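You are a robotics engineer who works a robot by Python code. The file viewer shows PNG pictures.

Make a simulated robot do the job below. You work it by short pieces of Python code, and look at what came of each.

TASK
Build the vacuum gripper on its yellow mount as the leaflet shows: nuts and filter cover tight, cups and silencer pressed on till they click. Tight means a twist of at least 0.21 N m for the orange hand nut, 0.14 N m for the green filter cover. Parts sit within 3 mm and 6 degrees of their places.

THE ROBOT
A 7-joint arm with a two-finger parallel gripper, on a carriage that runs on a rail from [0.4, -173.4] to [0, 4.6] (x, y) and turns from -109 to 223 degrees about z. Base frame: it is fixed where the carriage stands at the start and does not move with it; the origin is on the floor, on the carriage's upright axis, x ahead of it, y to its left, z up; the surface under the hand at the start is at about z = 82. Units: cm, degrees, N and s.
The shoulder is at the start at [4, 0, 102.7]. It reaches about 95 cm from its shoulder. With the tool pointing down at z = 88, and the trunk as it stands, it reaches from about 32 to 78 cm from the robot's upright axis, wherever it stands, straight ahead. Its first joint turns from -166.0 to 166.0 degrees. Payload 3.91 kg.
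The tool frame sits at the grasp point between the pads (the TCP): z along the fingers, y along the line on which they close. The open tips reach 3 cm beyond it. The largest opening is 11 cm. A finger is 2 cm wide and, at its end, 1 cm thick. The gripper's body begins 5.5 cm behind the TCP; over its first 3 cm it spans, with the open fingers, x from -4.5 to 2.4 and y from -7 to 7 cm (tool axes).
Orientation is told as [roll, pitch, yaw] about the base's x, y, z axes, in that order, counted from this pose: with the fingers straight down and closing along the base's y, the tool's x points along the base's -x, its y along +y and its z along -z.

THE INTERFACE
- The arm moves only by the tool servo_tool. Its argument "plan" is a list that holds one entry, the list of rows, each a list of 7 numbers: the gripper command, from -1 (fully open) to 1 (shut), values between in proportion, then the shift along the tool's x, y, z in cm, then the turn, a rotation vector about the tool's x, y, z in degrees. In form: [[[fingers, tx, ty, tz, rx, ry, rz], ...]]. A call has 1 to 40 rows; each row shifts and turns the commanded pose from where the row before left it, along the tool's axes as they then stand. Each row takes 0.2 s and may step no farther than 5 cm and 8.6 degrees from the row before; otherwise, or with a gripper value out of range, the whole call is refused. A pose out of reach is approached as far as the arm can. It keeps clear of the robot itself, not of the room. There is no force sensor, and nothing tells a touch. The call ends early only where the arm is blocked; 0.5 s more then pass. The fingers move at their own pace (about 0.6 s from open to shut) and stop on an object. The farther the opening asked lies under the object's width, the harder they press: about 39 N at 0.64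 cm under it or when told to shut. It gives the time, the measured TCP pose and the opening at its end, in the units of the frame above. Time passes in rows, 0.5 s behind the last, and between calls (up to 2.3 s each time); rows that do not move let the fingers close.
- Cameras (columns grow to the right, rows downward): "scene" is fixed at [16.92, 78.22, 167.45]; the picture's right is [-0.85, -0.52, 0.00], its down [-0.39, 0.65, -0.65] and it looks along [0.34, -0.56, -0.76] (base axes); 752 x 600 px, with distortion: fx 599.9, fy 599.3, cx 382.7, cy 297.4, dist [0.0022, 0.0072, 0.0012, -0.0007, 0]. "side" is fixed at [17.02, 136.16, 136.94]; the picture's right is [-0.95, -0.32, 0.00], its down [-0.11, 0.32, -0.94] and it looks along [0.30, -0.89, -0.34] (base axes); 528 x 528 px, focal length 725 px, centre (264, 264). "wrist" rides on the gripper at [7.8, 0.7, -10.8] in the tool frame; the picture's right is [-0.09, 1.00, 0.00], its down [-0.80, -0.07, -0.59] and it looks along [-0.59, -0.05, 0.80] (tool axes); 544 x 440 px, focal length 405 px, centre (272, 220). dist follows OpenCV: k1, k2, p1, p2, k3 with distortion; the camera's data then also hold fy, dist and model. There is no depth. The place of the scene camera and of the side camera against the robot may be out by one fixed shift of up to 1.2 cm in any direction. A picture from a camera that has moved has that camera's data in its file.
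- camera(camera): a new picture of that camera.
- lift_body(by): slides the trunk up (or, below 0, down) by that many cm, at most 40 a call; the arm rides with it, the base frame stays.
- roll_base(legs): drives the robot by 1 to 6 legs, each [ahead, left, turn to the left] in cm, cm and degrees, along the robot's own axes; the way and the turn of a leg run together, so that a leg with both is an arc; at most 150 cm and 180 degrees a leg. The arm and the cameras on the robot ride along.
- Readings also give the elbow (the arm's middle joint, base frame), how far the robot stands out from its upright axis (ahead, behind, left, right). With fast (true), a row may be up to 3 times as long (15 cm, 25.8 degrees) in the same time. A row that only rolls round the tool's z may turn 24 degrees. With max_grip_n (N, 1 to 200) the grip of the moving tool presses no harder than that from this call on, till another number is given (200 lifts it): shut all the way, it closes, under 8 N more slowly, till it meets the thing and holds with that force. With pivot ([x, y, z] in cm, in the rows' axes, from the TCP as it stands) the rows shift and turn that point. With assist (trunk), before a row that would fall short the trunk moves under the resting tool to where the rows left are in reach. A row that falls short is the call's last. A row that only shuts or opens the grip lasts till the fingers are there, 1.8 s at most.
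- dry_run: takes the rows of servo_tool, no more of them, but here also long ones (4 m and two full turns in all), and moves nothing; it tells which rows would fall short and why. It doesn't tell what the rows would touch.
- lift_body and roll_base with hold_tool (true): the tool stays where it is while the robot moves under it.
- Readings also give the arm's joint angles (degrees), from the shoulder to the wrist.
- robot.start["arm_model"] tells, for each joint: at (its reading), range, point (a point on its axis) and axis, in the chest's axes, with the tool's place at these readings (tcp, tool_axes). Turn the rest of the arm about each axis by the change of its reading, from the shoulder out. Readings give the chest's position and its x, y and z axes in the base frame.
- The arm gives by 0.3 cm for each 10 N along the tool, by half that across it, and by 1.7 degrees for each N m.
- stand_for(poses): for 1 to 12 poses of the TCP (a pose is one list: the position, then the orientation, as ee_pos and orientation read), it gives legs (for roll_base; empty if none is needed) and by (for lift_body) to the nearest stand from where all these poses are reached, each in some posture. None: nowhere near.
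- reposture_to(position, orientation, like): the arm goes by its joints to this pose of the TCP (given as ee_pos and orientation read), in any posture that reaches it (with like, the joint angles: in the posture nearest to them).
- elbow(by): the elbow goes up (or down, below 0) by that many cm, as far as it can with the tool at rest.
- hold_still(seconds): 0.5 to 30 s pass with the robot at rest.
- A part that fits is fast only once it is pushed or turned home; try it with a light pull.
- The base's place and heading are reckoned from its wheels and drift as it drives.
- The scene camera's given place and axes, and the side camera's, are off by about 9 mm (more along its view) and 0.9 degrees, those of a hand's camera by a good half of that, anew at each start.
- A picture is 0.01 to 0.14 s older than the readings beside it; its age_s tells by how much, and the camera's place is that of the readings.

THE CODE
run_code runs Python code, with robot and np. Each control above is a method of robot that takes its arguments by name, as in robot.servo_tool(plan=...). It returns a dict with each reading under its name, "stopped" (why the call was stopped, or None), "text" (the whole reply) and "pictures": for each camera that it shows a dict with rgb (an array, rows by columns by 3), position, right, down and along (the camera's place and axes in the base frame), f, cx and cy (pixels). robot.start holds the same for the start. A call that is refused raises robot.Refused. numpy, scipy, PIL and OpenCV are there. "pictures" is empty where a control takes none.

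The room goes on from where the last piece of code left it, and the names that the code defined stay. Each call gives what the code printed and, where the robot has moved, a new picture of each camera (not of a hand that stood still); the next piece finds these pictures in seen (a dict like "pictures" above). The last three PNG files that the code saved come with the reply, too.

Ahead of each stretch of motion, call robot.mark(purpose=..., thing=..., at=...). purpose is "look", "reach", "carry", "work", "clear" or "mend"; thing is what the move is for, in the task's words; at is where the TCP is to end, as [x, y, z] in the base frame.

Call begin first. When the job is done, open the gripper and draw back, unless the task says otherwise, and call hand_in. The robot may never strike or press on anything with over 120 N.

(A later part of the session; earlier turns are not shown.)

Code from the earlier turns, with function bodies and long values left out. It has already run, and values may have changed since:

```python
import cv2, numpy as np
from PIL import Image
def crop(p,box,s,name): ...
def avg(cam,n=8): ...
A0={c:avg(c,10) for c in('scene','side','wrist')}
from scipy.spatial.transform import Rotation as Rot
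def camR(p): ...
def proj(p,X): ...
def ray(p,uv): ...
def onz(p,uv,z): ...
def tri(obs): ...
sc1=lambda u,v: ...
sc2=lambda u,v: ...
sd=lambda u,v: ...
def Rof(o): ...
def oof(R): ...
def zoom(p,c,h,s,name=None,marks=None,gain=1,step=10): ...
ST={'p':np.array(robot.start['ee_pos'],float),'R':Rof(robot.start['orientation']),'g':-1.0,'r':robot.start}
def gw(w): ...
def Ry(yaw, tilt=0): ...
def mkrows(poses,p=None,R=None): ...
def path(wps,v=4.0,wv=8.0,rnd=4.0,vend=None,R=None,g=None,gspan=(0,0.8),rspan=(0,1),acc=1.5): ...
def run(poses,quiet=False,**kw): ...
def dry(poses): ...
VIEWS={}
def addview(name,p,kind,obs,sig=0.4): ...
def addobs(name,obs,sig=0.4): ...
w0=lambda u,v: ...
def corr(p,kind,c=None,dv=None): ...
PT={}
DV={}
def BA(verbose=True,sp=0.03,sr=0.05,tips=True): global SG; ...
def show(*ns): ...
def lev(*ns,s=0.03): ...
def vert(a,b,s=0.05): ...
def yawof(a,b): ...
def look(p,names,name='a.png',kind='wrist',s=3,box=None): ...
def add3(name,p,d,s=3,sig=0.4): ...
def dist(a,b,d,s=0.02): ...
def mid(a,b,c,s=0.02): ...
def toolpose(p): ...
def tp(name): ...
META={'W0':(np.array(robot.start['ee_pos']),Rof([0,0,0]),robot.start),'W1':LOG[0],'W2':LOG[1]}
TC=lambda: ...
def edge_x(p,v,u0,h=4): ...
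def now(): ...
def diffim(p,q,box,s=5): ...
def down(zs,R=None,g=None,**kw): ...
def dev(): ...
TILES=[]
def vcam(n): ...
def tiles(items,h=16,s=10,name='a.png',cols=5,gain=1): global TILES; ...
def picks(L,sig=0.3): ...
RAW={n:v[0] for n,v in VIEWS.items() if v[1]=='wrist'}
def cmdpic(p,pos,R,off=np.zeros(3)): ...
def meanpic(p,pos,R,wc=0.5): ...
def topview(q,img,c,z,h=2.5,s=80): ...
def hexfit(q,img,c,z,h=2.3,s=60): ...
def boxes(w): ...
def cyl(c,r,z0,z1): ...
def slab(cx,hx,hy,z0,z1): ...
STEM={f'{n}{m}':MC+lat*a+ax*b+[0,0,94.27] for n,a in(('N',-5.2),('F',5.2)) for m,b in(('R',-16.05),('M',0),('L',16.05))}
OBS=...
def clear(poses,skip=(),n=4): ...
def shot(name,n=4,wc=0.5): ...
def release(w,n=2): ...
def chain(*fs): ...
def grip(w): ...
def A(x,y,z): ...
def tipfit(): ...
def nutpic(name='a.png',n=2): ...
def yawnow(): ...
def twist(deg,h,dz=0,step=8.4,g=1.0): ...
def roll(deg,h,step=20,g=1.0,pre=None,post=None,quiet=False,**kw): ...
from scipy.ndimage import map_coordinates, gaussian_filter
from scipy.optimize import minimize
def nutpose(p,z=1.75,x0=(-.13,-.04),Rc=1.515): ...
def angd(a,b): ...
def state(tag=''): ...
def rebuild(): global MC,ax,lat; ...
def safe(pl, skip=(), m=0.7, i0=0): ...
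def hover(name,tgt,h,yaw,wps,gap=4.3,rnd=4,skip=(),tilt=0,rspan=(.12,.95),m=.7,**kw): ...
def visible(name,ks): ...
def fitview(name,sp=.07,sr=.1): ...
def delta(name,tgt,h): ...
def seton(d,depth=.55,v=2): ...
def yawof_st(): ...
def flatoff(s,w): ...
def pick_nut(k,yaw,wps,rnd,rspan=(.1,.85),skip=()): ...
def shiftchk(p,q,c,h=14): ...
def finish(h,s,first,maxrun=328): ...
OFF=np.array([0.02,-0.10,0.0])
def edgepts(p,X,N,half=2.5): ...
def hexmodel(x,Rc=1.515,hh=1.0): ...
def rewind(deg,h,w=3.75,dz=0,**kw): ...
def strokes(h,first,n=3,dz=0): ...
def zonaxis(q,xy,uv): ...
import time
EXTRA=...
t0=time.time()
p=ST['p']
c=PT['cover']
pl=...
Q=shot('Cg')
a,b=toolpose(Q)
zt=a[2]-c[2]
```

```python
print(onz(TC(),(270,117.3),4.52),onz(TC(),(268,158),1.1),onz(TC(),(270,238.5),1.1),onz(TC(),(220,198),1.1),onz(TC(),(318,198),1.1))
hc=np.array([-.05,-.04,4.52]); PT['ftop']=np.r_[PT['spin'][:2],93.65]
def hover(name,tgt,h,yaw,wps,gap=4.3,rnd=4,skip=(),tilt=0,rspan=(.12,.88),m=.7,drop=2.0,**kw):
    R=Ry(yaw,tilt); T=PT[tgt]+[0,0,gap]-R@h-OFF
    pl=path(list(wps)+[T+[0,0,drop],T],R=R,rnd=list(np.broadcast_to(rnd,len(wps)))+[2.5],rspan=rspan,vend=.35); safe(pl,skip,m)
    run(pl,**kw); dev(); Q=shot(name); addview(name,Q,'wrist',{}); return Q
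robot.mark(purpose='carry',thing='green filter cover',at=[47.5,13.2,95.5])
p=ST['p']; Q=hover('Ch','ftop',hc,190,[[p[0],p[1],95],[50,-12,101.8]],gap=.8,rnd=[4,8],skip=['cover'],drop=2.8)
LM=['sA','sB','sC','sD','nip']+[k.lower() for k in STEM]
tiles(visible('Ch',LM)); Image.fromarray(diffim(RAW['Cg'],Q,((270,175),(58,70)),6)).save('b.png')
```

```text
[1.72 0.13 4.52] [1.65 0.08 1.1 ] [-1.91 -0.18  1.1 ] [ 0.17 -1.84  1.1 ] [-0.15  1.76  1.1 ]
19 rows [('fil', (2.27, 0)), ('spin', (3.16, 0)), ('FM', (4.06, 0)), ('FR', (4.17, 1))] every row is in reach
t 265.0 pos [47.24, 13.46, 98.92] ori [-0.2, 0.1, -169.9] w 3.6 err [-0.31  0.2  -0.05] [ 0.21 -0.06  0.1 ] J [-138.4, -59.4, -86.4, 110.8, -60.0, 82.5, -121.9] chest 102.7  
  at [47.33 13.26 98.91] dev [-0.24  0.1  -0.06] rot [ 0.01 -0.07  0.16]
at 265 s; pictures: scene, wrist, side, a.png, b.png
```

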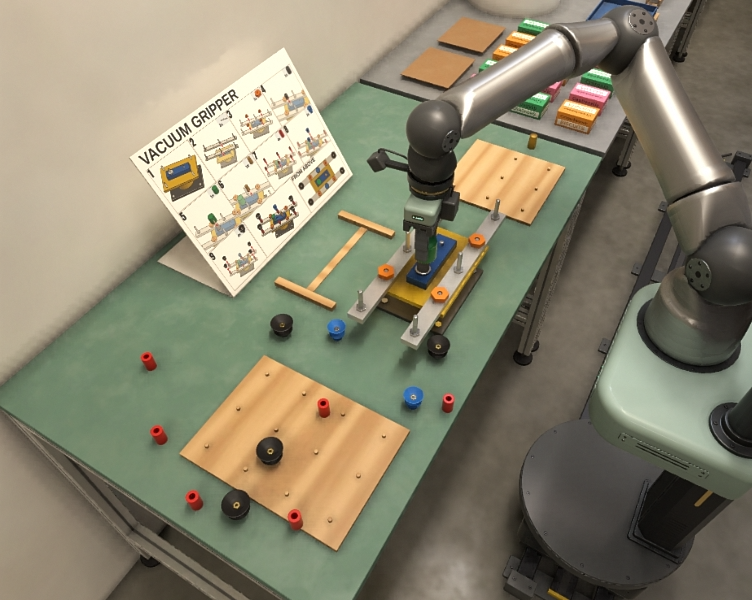

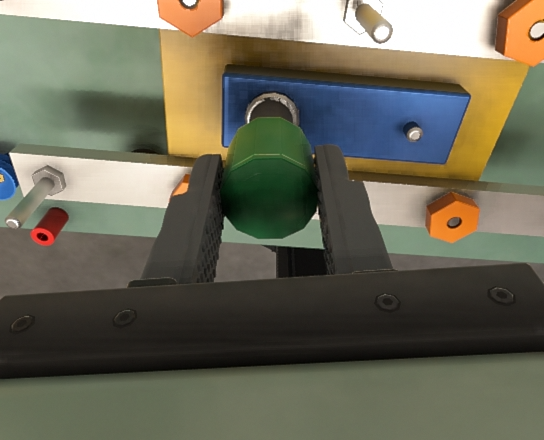

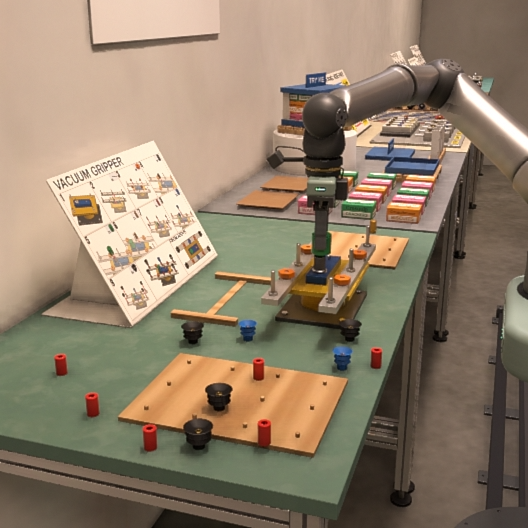

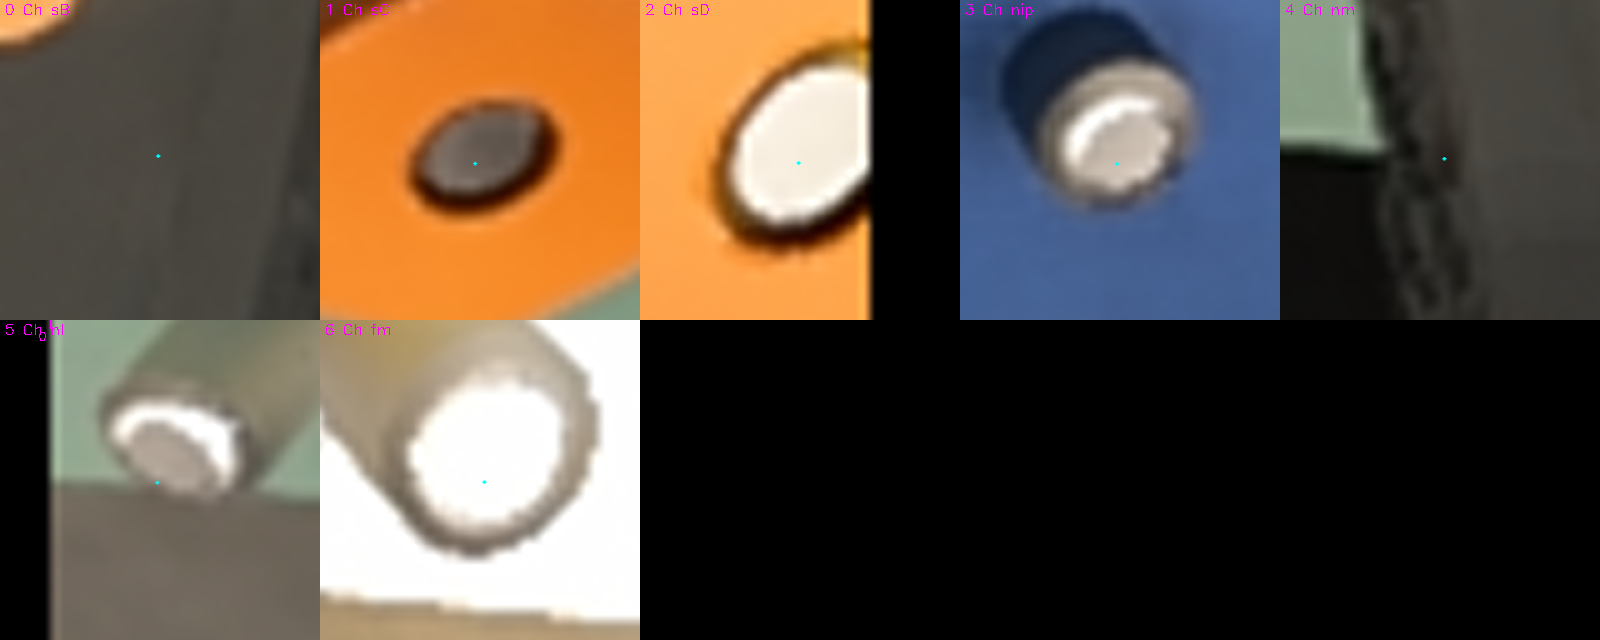

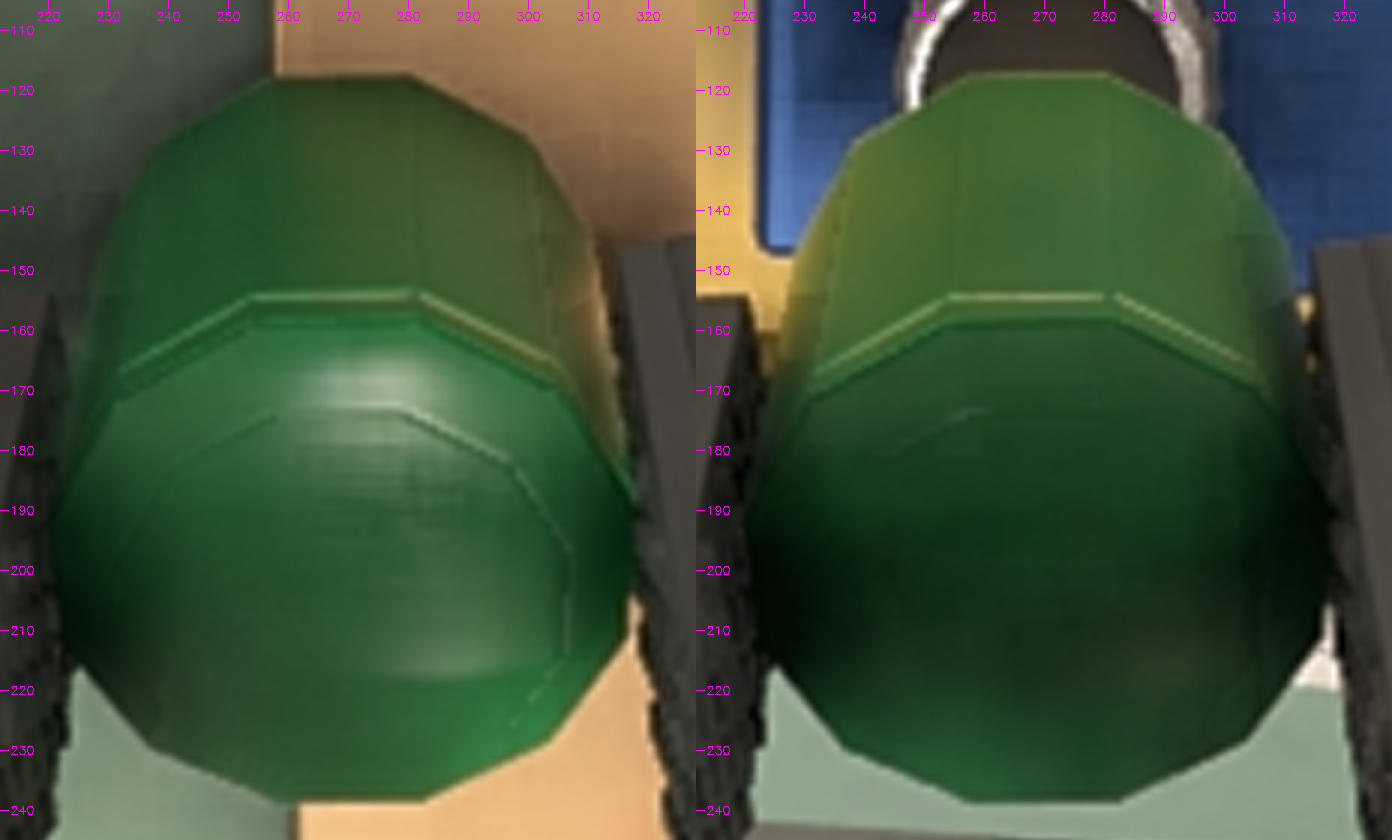

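```python
picks([(483,150),(803,143),(1124,146),(171,458),(486,453)],.4); fitview('Ch')
hc=np.array([-.07,-.04,4.52]); d=delta('Ch','ftop',hc); p0=ST['p']+d; a,b=tp('Ch'); print('true-cmd',a-ST['p'])
run([(p0+[0,0,-z],ST['R'],1) for z in(-.45,-.1,.4,1.0,1.6,2.0,2.2)]); dv=dev()
Q=shot('Ca'); addview('Ca',Q,'wrist',{}); tiles(visible('Ca',LM)); Image.fromarray(diffim(RAW['Ch'],Q,((270,175),(58,70)),6)).save('b.png')
```

```text
dv [-0.07 -0.02  0.09  0.11 -0.   -0.03] res {'sC': [-0.3, -0.3], 'sD': [0.1, -0.1], 'nip': [-0.2, -0.1], 'nl': [-0.2, 0.1], 'fm': [0.3, 0.4]}
delta [ 0.21 -0.07 -0.85]
true-cmd [-0.17 -0.04  0.05]
t 266.7 pos [47.68, 13.06, 95.81] ori [-0.2, 0.1, -169.9] w 3.6 err [-0.08 -0.13 -0.11] [ 0.21 -0.06  0.1 ] J [-139.1, -62.0, -89.3, 112.1, -63.4, 80.4, -121.0] chest 102.67  
  at [47.74 12.9  96.04] dev [-0.04 -0.19  0.12] rot [0.01 0.   0.17]
at 267 s; pictures: scene, wrist, side, a.png, b.png
```

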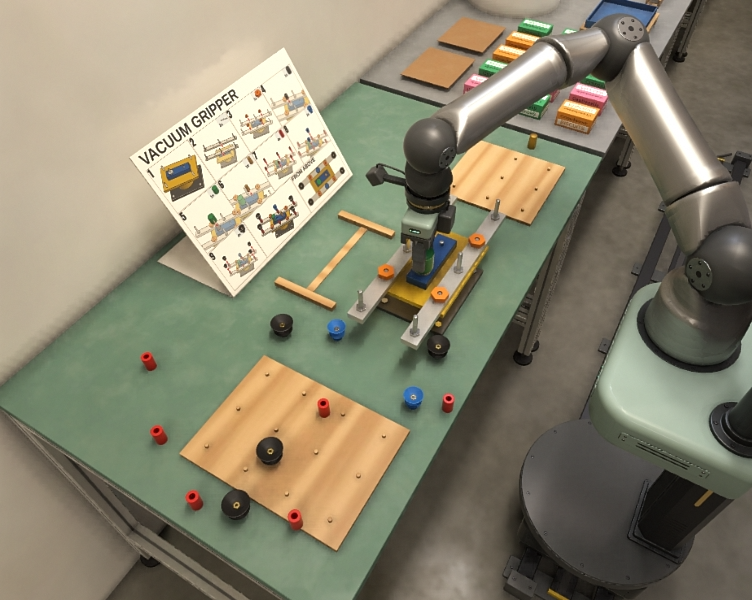

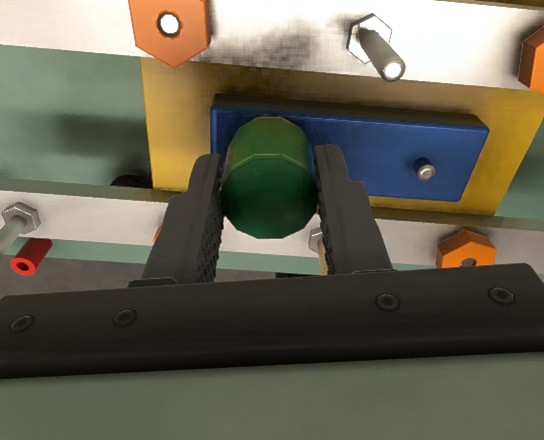

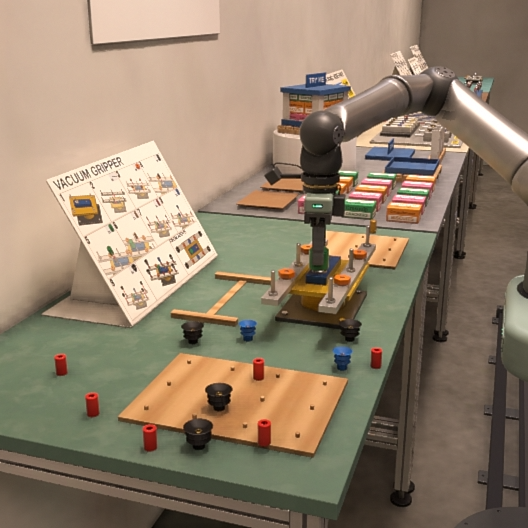

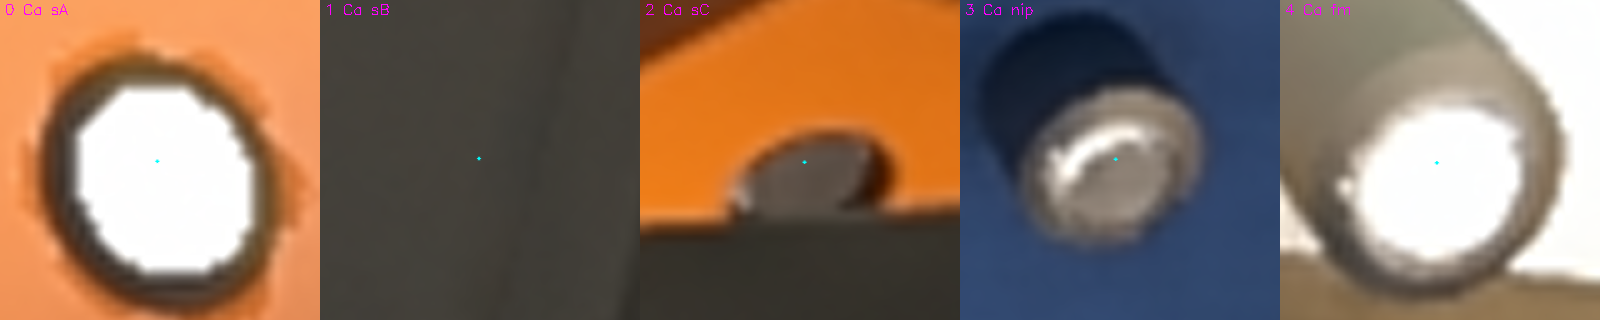

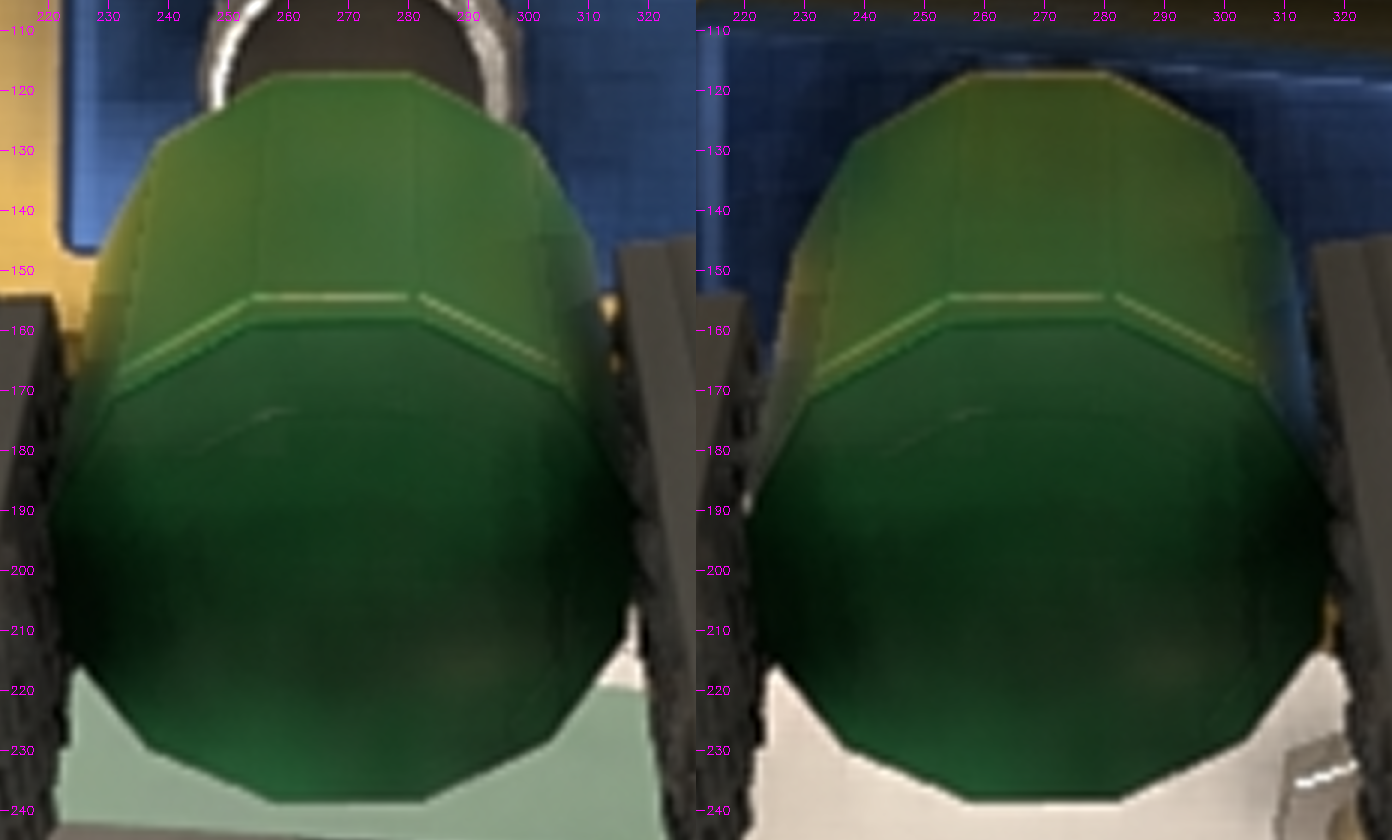

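```python
picks([(165,179),(1120,182),(1438,186),(806,185)],.4); fitview('Ca'); d=delta('Ca','ftop',hc)
for n in VIEWS:
    if n in META and n in DV:
        a,b=tp(n); ai,bi=toolpose(RAW[n] if n in RAW else VIEWS[n][0]); print(n.ljust(5),'t',META[n][2]['time'],'true-cmd',a-META[n][0],'impl-cmd',ai-META[n][0],'read-cmd',np.array(META[n][2]['ee_pos'])-META[n][0],'yaw %.0f'%oof(b)[2],len(VIEWS[n][2]))
```

```text
dv [ 0.03 -0.   -0.03  0.1  -0.09  0.07] res {'sA': [-0.2, 0.1], 'nip': [-0.2, -0.2], 'fm': [0.3, 0.1], 'sC': [0.1, -0.3]}
delta [-0.23  0.15  2.24]
W0    t 0.0 true-cmd [ 0.09 -0.07 -0.  ] impl-cmd [ 0. -0.  0.] read-cmd [0. 0. 0.] yaw -0 21
W1    t 2.7 true-cmd [ 0.2  -0.22  0.05] impl-cmd [ 0.22 -0.24 -0.04] read-cmd [ 0.08 -0.05 -0.19] yaw 70 15
W2    t 5.2 true-cmd [ 0.13 -0.2  -0.03] impl-cmd [ 0.15 -0.18 -0.04] read-cmd [ 0.15 -0.02 -0.11] yaw 98 6
W3    t 7.1 true-cmd [ 0.11 -0.15  0.01] impl-cmd [ 0.17 -0.14  0.01] read-cmd [ 0.2  -0.03 -0.06] yaw 98 1
W4    t 9.4 true-cmd [ 0.13 -0.14 -0.  ] impl-cmd [ 0.15 -0.15  0.07] read-cmd [ 0.18  0.02 -0.06] yaw 90 2
W5    t 10.8 true-cmd [ 0.12 -0.02  0.01] impl-cmd [ 0.21 -0.02 -0.01] read-cmd [ 0.05  0.16 -0.16] yaw 90 2
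W8    t 18.7 true-cmd [ 0.14 -0.28  0.  ] impl-cmd [ 0.18 -0.35  0.04] read-cmd [ 0.   -0.15 -0.05] yaw 91 2
W6    t 11.6 true-cmd [-0.03 -0.1   0.45] impl-cmd [ 0.02 -0.11  0.48] read-cmd [ 0.06 -0.    0.17] yaw 90 3
W7    t 14.8 true-cmd [ 0.12 -0.09  0.1 ] impl-cmd [-0.01 -0.06  0.14] read-cmd [0.13 0.15 0.15] yaw 90 1
W10   t 23.4 true-cmd [ 0.07 -0.22  0.21] impl-cmd [-0.04 -0.19  0.19] read-cmd [-0.07 -0.01  0.11] yaw 90 2
N1g   t 31.4 true-cmd [0.2  0.01 0.02] impl-cmd [ 0.24 -0.03 -0.03] read-cmd [ 0.17  0.15 -0.12] yaw 160 1
N1h   t 34.8 true-cmd [ 0.14 -0.02  0.03] impl-cmd [ 0.09 -0.06 -0.05] read-cmd [ 0.12  0.06 -0.08] yaw -145 6
N4h   t 93.7 true-cmd [ 0.15 -0.15  0.08] impl-cmd [ 0.09 -0.18  0.12] read-cmd [ 0.06 -0.1  -0.12] yaw 170 5
N2h   t 149.7 true-cmd [ 0.08 -0.19 -0.15] impl-cmd [ 0.04 -0.32 -0.21] read-cmd [-0.03 -0.   -0.36] yaw 170 6
N2t   t 191.1 true-cmd [ 0.04 -0.16  0.02] impl-cmd [-0.09 -0.17  0.  ] read-cmd [-0.06 -0.13 -0.06] yaw -73 3
n3g   t 199.1 true-cmd [-0.05 -0.11 -0.04] impl-cmd [-0.16 -0.03  0.02] read-cmd [-0.05 -0.1  -0.06] yaw 91 1
N3h   t 203.7 true-cmd [ 0.   -0.2  -0.08] impl-cmd [-0.1  -0.22 -0.14] read-cmd [-0.11  0.06 -0.3 ] yaw -175 5
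N3t   t 243.6 true-cmd [ 0.02 -0.19 -0.07] impl-cmd [-0.02 -0.24 -0.18] read-cmd [-0.01 -0.25 -0.13] yaw -48 1
Fh    t 251.9 true-cmd [ 0.1  -0.11 -0.07] impl-cmd [ 0.04 -0.05 -0.03] read-cmd [ 0.06  0.06 -0.15] yaw -10 6
Fs    t 254.8 true-cmd [ 0.06 -0.09  0.02] impl-cmd [ 0.08 -0.15  0.04] read-cmd [-0.02 -0.01 -0.07] yaw -10 3
Fr    t 255.4 true-cmd [-0.03 -0.17 -0.02] impl-cmd [-0.   -0.14  0.06] read-cmd [-0.04 -0.15 -0.07] yaw -10 4
Ch    t 265.0 true-cmd [-0.17 -0.04  0.05] impl-cmd [-0.22  0.   -0.06] read-cmd [-0.31  0.2  -0.05] yaw -170 5
Ca    t 266.7 true-cmd [ 0.05 -0.19  0.02] impl-cmd [-0.02 -0.29  0.12] read-cmd [-0.08 -0.13 -0.11] yaw -170 4
at 267 s; pictures: none, as the robot has not moved
```

```python
OFF=np.array([0.05,-0.16,0.0])
p=ST['p']+[d[0],d[1],0]; print(p+OFF+ST['R']@hc)
run([(p+[0,0,-z],ST['R'],1) for z in(0,.15,.3,.42)]); dv=dev()
Q=shot('Cb'); addview('Cb',Q,'wrist',{}); tiles(visible('Cb',LM)); Image.fromarray(diffim(RAW['Ca'],Q,((270,175),(58,70)),6)).save('b.png')
```

```text
[47.51 13.21 91.4 ]
t 267.7 pos [47.47, 13.24, 95.69] ori [0.2, 0.1, -169.9] w 3.6 err [-0.06 -0.1   0.19] [-0.18 -0.13  0.1 ] J [-139.2, -61.8, -89.4, 112.5, -63.7, 80.0, -120.5] chest 102.68  
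  at [47.57 13.23 95.68] dev [-0.01  0.05  0.19] rot [ 0.04 -0.26  0.13]
at 268 s; pictures: scene, wrist, side, a.png, b.png
```

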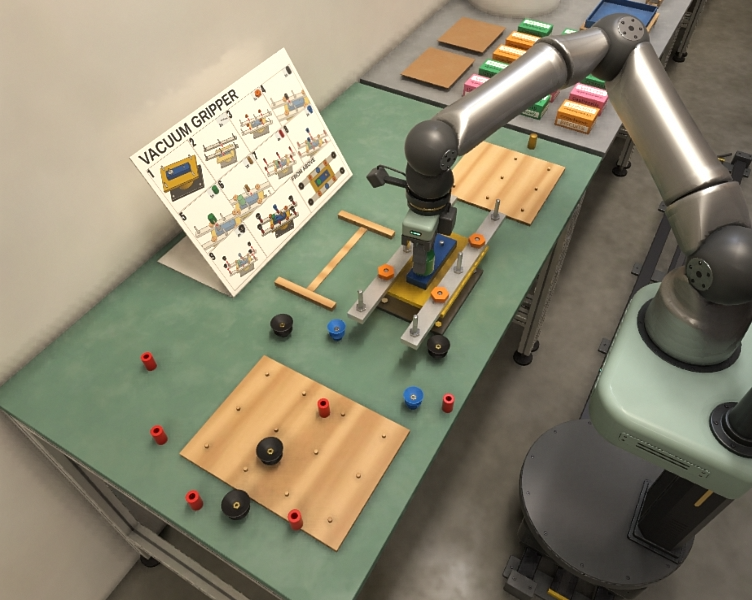

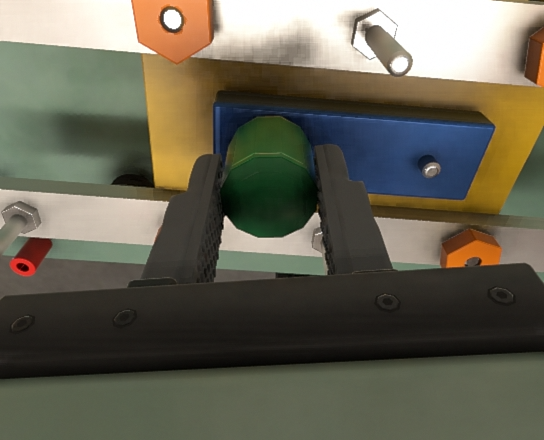

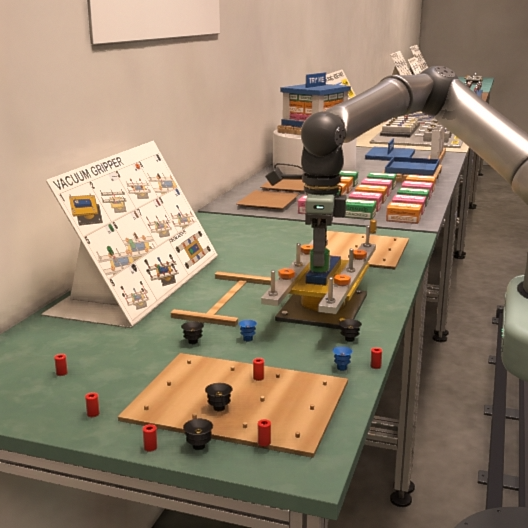

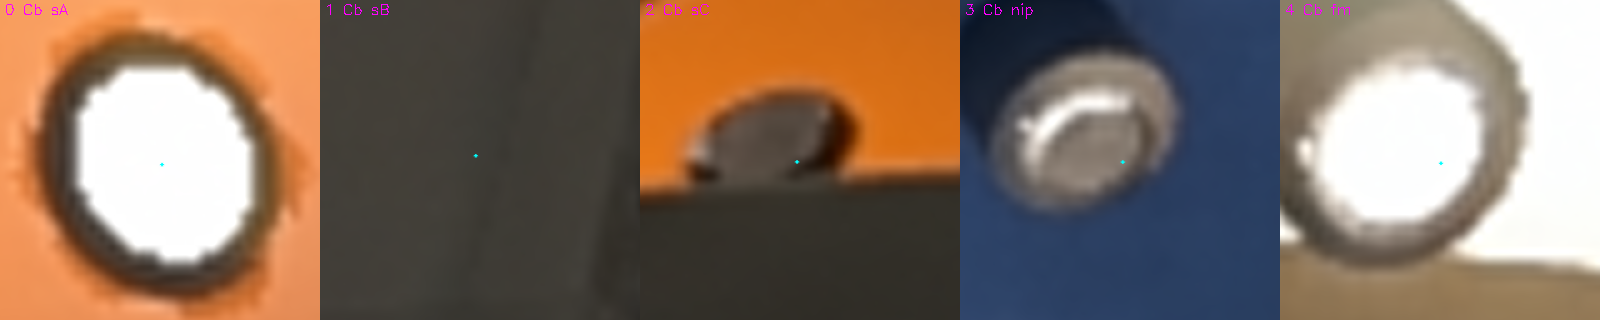

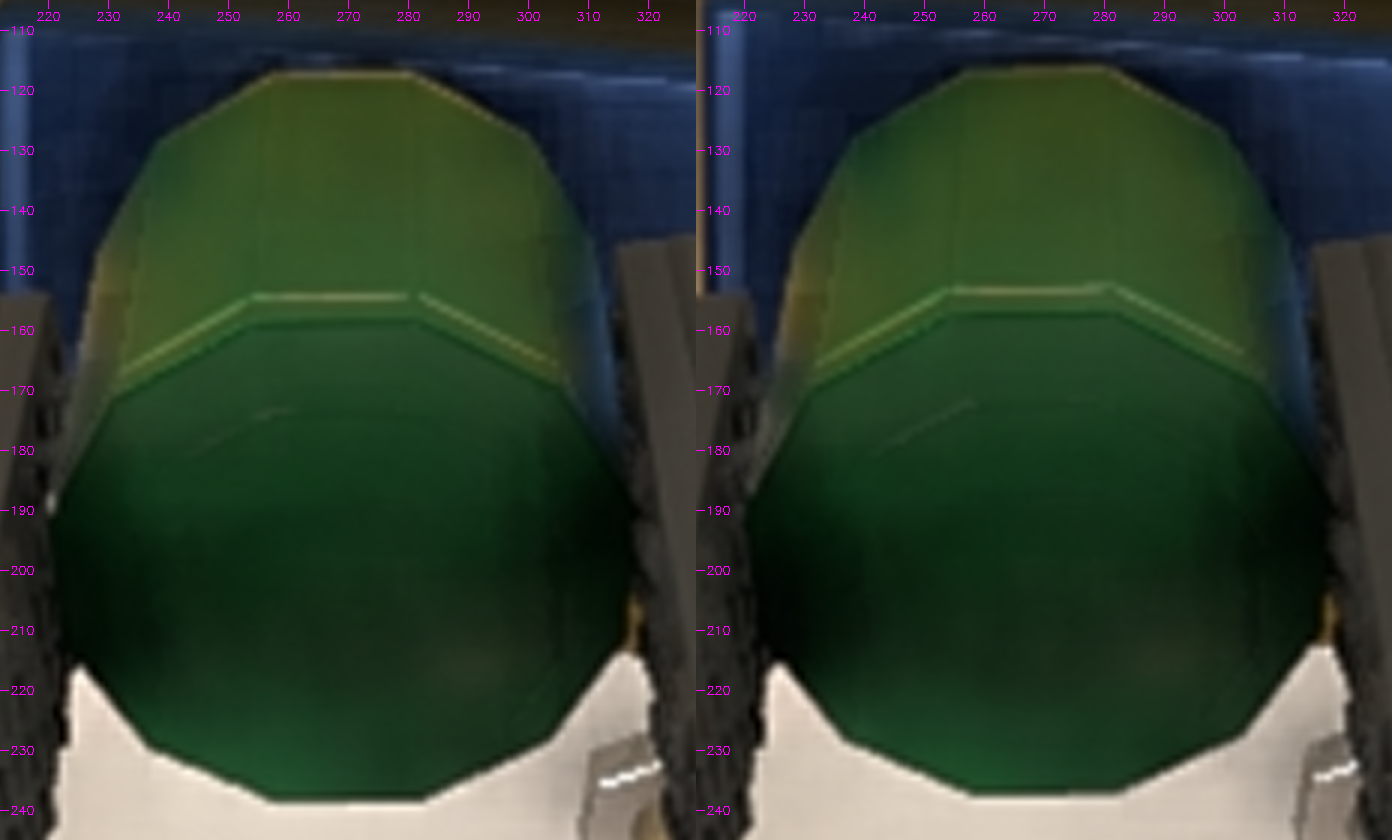

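```python
def covpose(p,z=1.1,x0=-.1,Rc=1.85):
    """12-gon: far half of the top rim"""
    im=np.sqrt(np.clip(gaussian_filter(p['f32'],(0.6,0.6,0)),0,None)); cam=TC(); t=np.linspace(.1,.9,8)
    def sc(x):
        Aa=np.radians(x[2]+30*np.arange(13)); C=np.c_[np.cos(Aa),np.sin(Aa)]*x[3]
        E=(C[:-1,None]*(1-t)[None,:,None]+C[1:,None]*t[None,:,None]).reshape(-1,2); N=np.repeat(C[:-1]+C[1:],len(t),0); N/=np.linalg.norm(N,axis=1)[:,None]
        wt=np.clip((np.abs(E[:,0])-.45)/.3,0,1); zz=np.where(E[:,0]>0,z+3.42,z); v=[]
        for s in(-.03,.03):
            uv=proj(cam,np.c_[E+s*N+x[:2],zz])-.5
            v.append(np.array([map_coordinates(im[:,:,c],[uv[:,1],uv[:,0]],order=1) for c in range(3)]))
        return -(np.sqrt(np.linalg.norm(v[0]-v[1],axis=0))*wt).sum()/wt.sum()
    c=sorted((sc([x0+dx,-.04,a,R_]),x0+dx,-.04,a,R_) for a in np.arange(0,30,2.) for dx in np.arange(-.4,.41,.05) for R_ in(Rc-.04,Rc,Rc+.04))[:4]
    b=min((minimize(sc,s[1:],method='Nelder-Mead',options=dict(initial_simplex=np.array(s[1:])+np.vstack([np.zeros(4),np.diag([.03,.03,1.5,.02])]),xatol=2e-3,fatol=1e-4)) for s in c),key=lambda r:r.fun)
    return np.array([b.x[0],b.x[1],b.x[2]%30,b.x[3]])
def cstate(tag=''):
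    P=avg('wrist',3); s=covpose(P); a,b=toolpose(P); ye=Rot.from_matrix(b@ST['R'].T).as_rotvec(degrees=True)[2]
    print('  ',tag,'cover',s,'w',ST['r']['width'],'yaw lag %.2f'%ye,'z',round(a[2],2),'dev',a-ST['p']-OFF); return P,s,ye
picks([(165,163),(1093,150),(1400,148),(768,142)],.4); fitview('Cb'); print(tp('Cb')[0]+tp('Cb')[1]@hc)
Pa,s0,_=cstate('start')
robot.mark(purpose='work',thing='green filter cover',at=[47.5,13.2,95.3])
roll(140,hc,step=18); Pb,s,_=cstate(140)
if abs((s[2]-s0[2]+15)%30-15)<3: roll(145,hc,step=18); Pb,s,_=cstate(285)
Q=shot('Cc'); addview('Cc',Q,'wrist',{}); tiles(visible('Cc',LM)); Image.fromarray(diffim(Pa,Pb,((270,175),(58,70)),6)).save('b.png')
```

```text
dv [ 0.02 -0.05  0.22  0.02 -0.07  0.03] res {'sA': [-0.4, -0.1], 'nip': [0.0, -0.4], 'fm': [0.3, 0.5], 'sC': [0.0, -0.1]}
[47.55 13.18 91.28]
   start cover [-0.04 -0.04 19.18  1.87] w 3.6 yaw lag 0.13 z 95.68 dev [-0.01  0.05  0.19]
t 269.9 pos [47.5, 13.32, 95.74] ori [-0.1, 0.1, 50.2] w 3.6 err [ 0.12 -0.02  0.24] [-0.14 -0.01  0.2 ] J [-144.3, -38.4, -109.9, 112.5, -42.3, 60.4, 3.5] 
   140 cover [-0.03 -0.03 18.84  1.86] w 3.6 yaw lag 0.26 z 95.86 dev [ 0.12 -0.02  0.37]
t 272.3 pos [47.43, 13.4, 95.7] ori [0.2, -0.1, -94.9] w 3.6 err [-0.07 -0.04  0.2 ] [-0.12 -0.19  0.1 ] J [-150.3, -31.4, -120.5, 112.5, -33.4, 55.2, 141.1] 
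   285 cover [-0.03 -0.04 19.06  1.87] w 3.6 yaw lag 0.21 z 95.81 dev [-0.06  0.01  0.31]
at 272 s; pictures: scene, wrist, side, a.png, b.png
```

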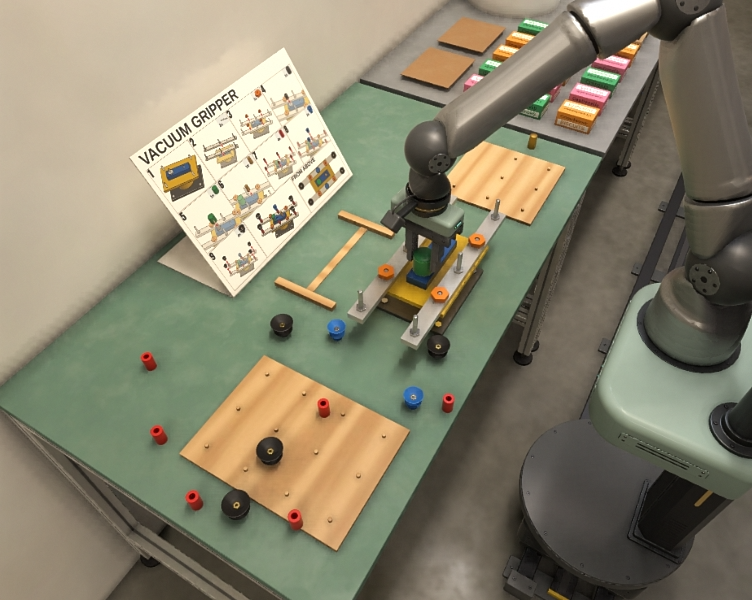

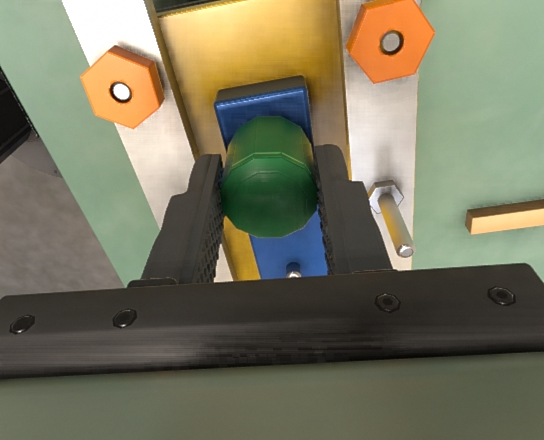

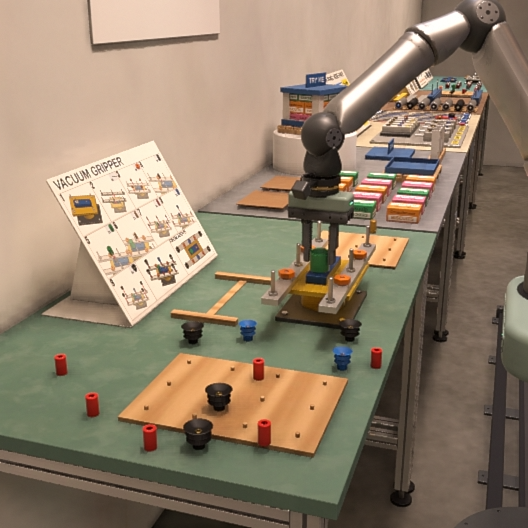

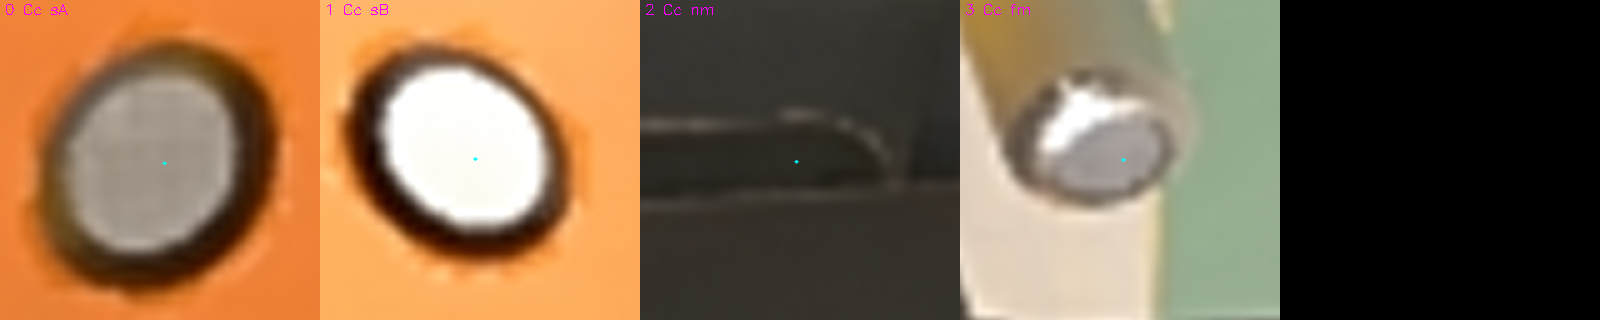

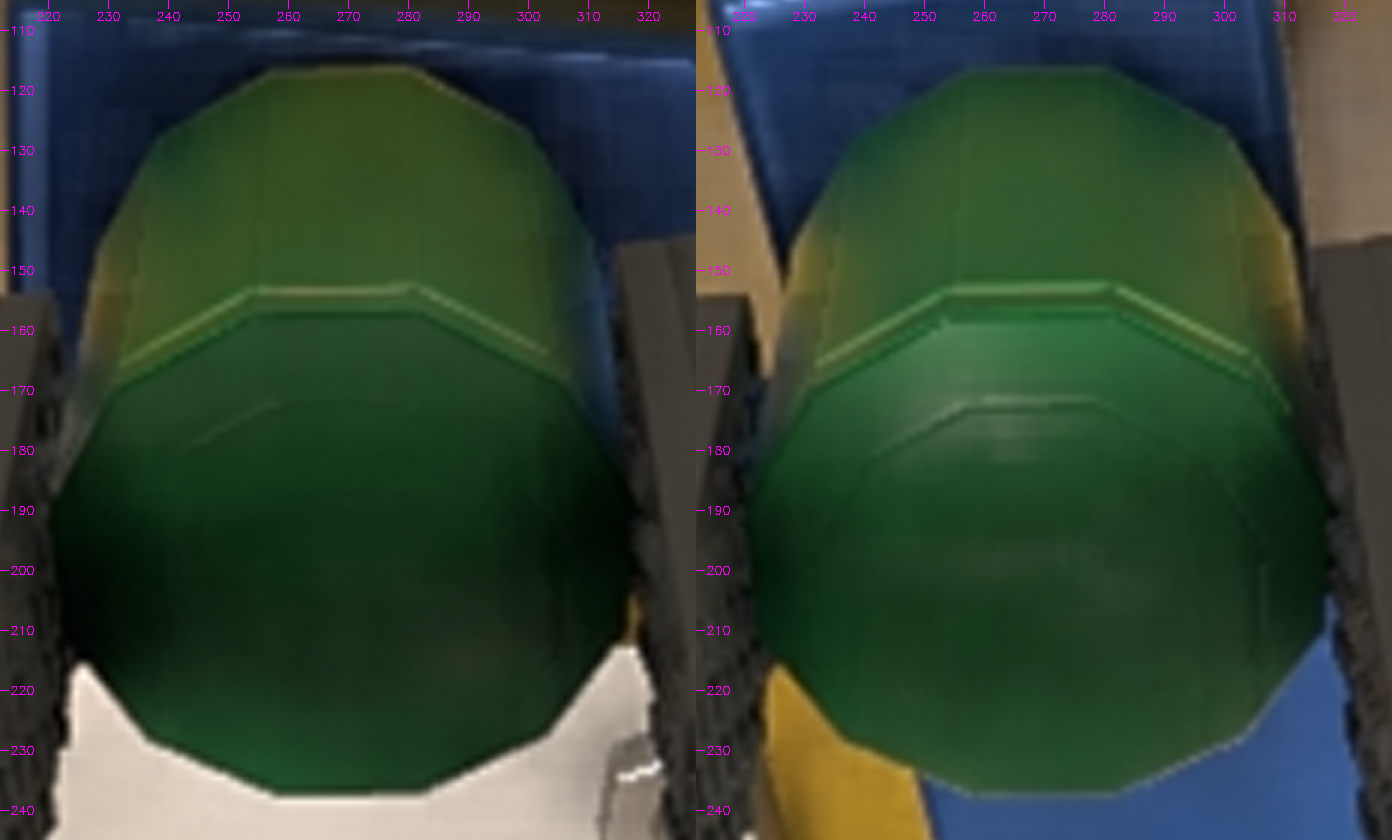

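```python
picks([(150,163),(464,147),(1108,156)],.4); fitview('Cc',sp=.15); a,b=tp('Cc'); print(a+b@hc,a-ST['p'])
fitview('Cb',sp=.15); a,b=tp('Cb'); print(a+b@hc)
D=avg('side',8); S=avg('scene',8)
mk=[np.r_[PT['spin'][:2],z]+[dx,dy,0] for z in(90.8,91.25,94.3,94.75) for dx,dy in((1.8,0),(-1.8,0),(0,1.8))]
Image.fromarray(np.hstack([zoom(D,proj(corr(D,'side'),PT['spin'])[0],(18,20),20,marks=proj(corr(D,'side'),mk),gain=1.5),zoom(S,proj(corr(S,'scene'),PT['spin'])[0],(18,20),20,marks=proj(corr(S,'scene'),mk),gain=1.5)])).save('a.png')
```

```text
dv [ 0.04 -0.02  0.03  0.    0.02  0.1 ] res {'sA': [0.1, -0.3], 'sB': [0.0, 0.4], 'fm': [-0.1, -0.1]}
[47.53 13.2  91.16] [ 0.07 -0.18  0.18]
dv [ 0.02 -0.06  0.23  0.05 -0.08  0.03] res {'sA': [-0.3, -0.1], 'nip': [-0.0, -0.5], 'fm': [0.2, 0.5], 'sC': [0.0, -0.1]}
[47.55 13.19 91.29]
at 272 s; pictures: a.png
```

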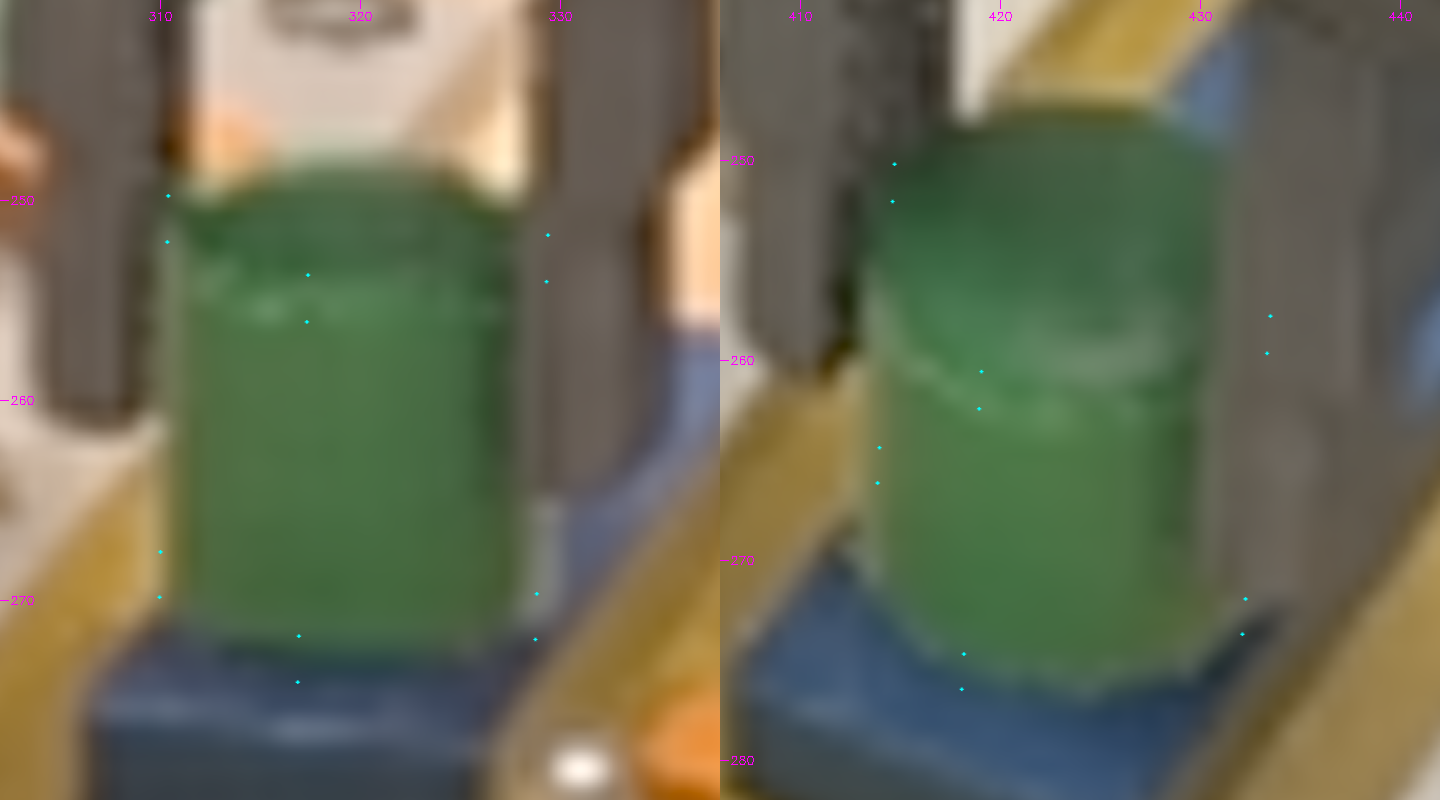

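```python
hc=np.array([-.05,-.04,4.52]); tot=285
def cd(a,b): return (a-b+15)%30-15
stop=False
for X,chunks in((300,(315,)),(330,(230,100))):
    rewind(X,hc,w=4.6,quiet=True); Pa,s0,_=cstate('regrip')
    for i,dg in enumerate(chunks):
        roll(dg,hc,step=21,pre=[(1,.06)] if i==0 else None,quiet=True); tot+=dg; Pb,s,ye=cstate(tot)
        if abs(cd(s[2],s0[2]))>3.5: stop=True; break
    if stop: break
Q=shot('Cd'); addview('Cd',Q,'wrist',{}); tiles(visible('Cd',LM)); Image.fromarray(diffim(Pa,Pb,((270,175),(58,70)),6)).save('b.png'); print(ST['r']['joint angles'])
```

```text
regrip cover [-0.24 -0.05 19.28  1.92] w 3.59 yaw lag 0.06 z 95.43 dev [ 0.11 -0.05 -0.07]
   600 cover [-0.24 -0.05 18.43  1.91] w 3.59 yaw lag 0.23 z 95.29 dev [ 0.04 -0.05 -0.14]
   regrip cover [-0.07 -0.04 19.11  1.89] w 3.6 yaw lag 0.15 z 95.45 dev [ 0.06 -0.08  0.01]
   830 cover [-0.08 -0.05 19.16  1.87] w 3.6 yaw lag 0.01 z 95.51 dev [ 0.03 -0.08  0.14]
   930 cover [-0.07 -0.04 19.07  1.88] w 3.6 yaw lag 0.10 z 95.35 dev [ 0.05 -0.08 -0.03]
[-152.9, -29.6, -124.5, 112.9, -30.8, 53.4, 154.1]
at 291 s; pictures: scene, wrist, side, a.png, b.png
```

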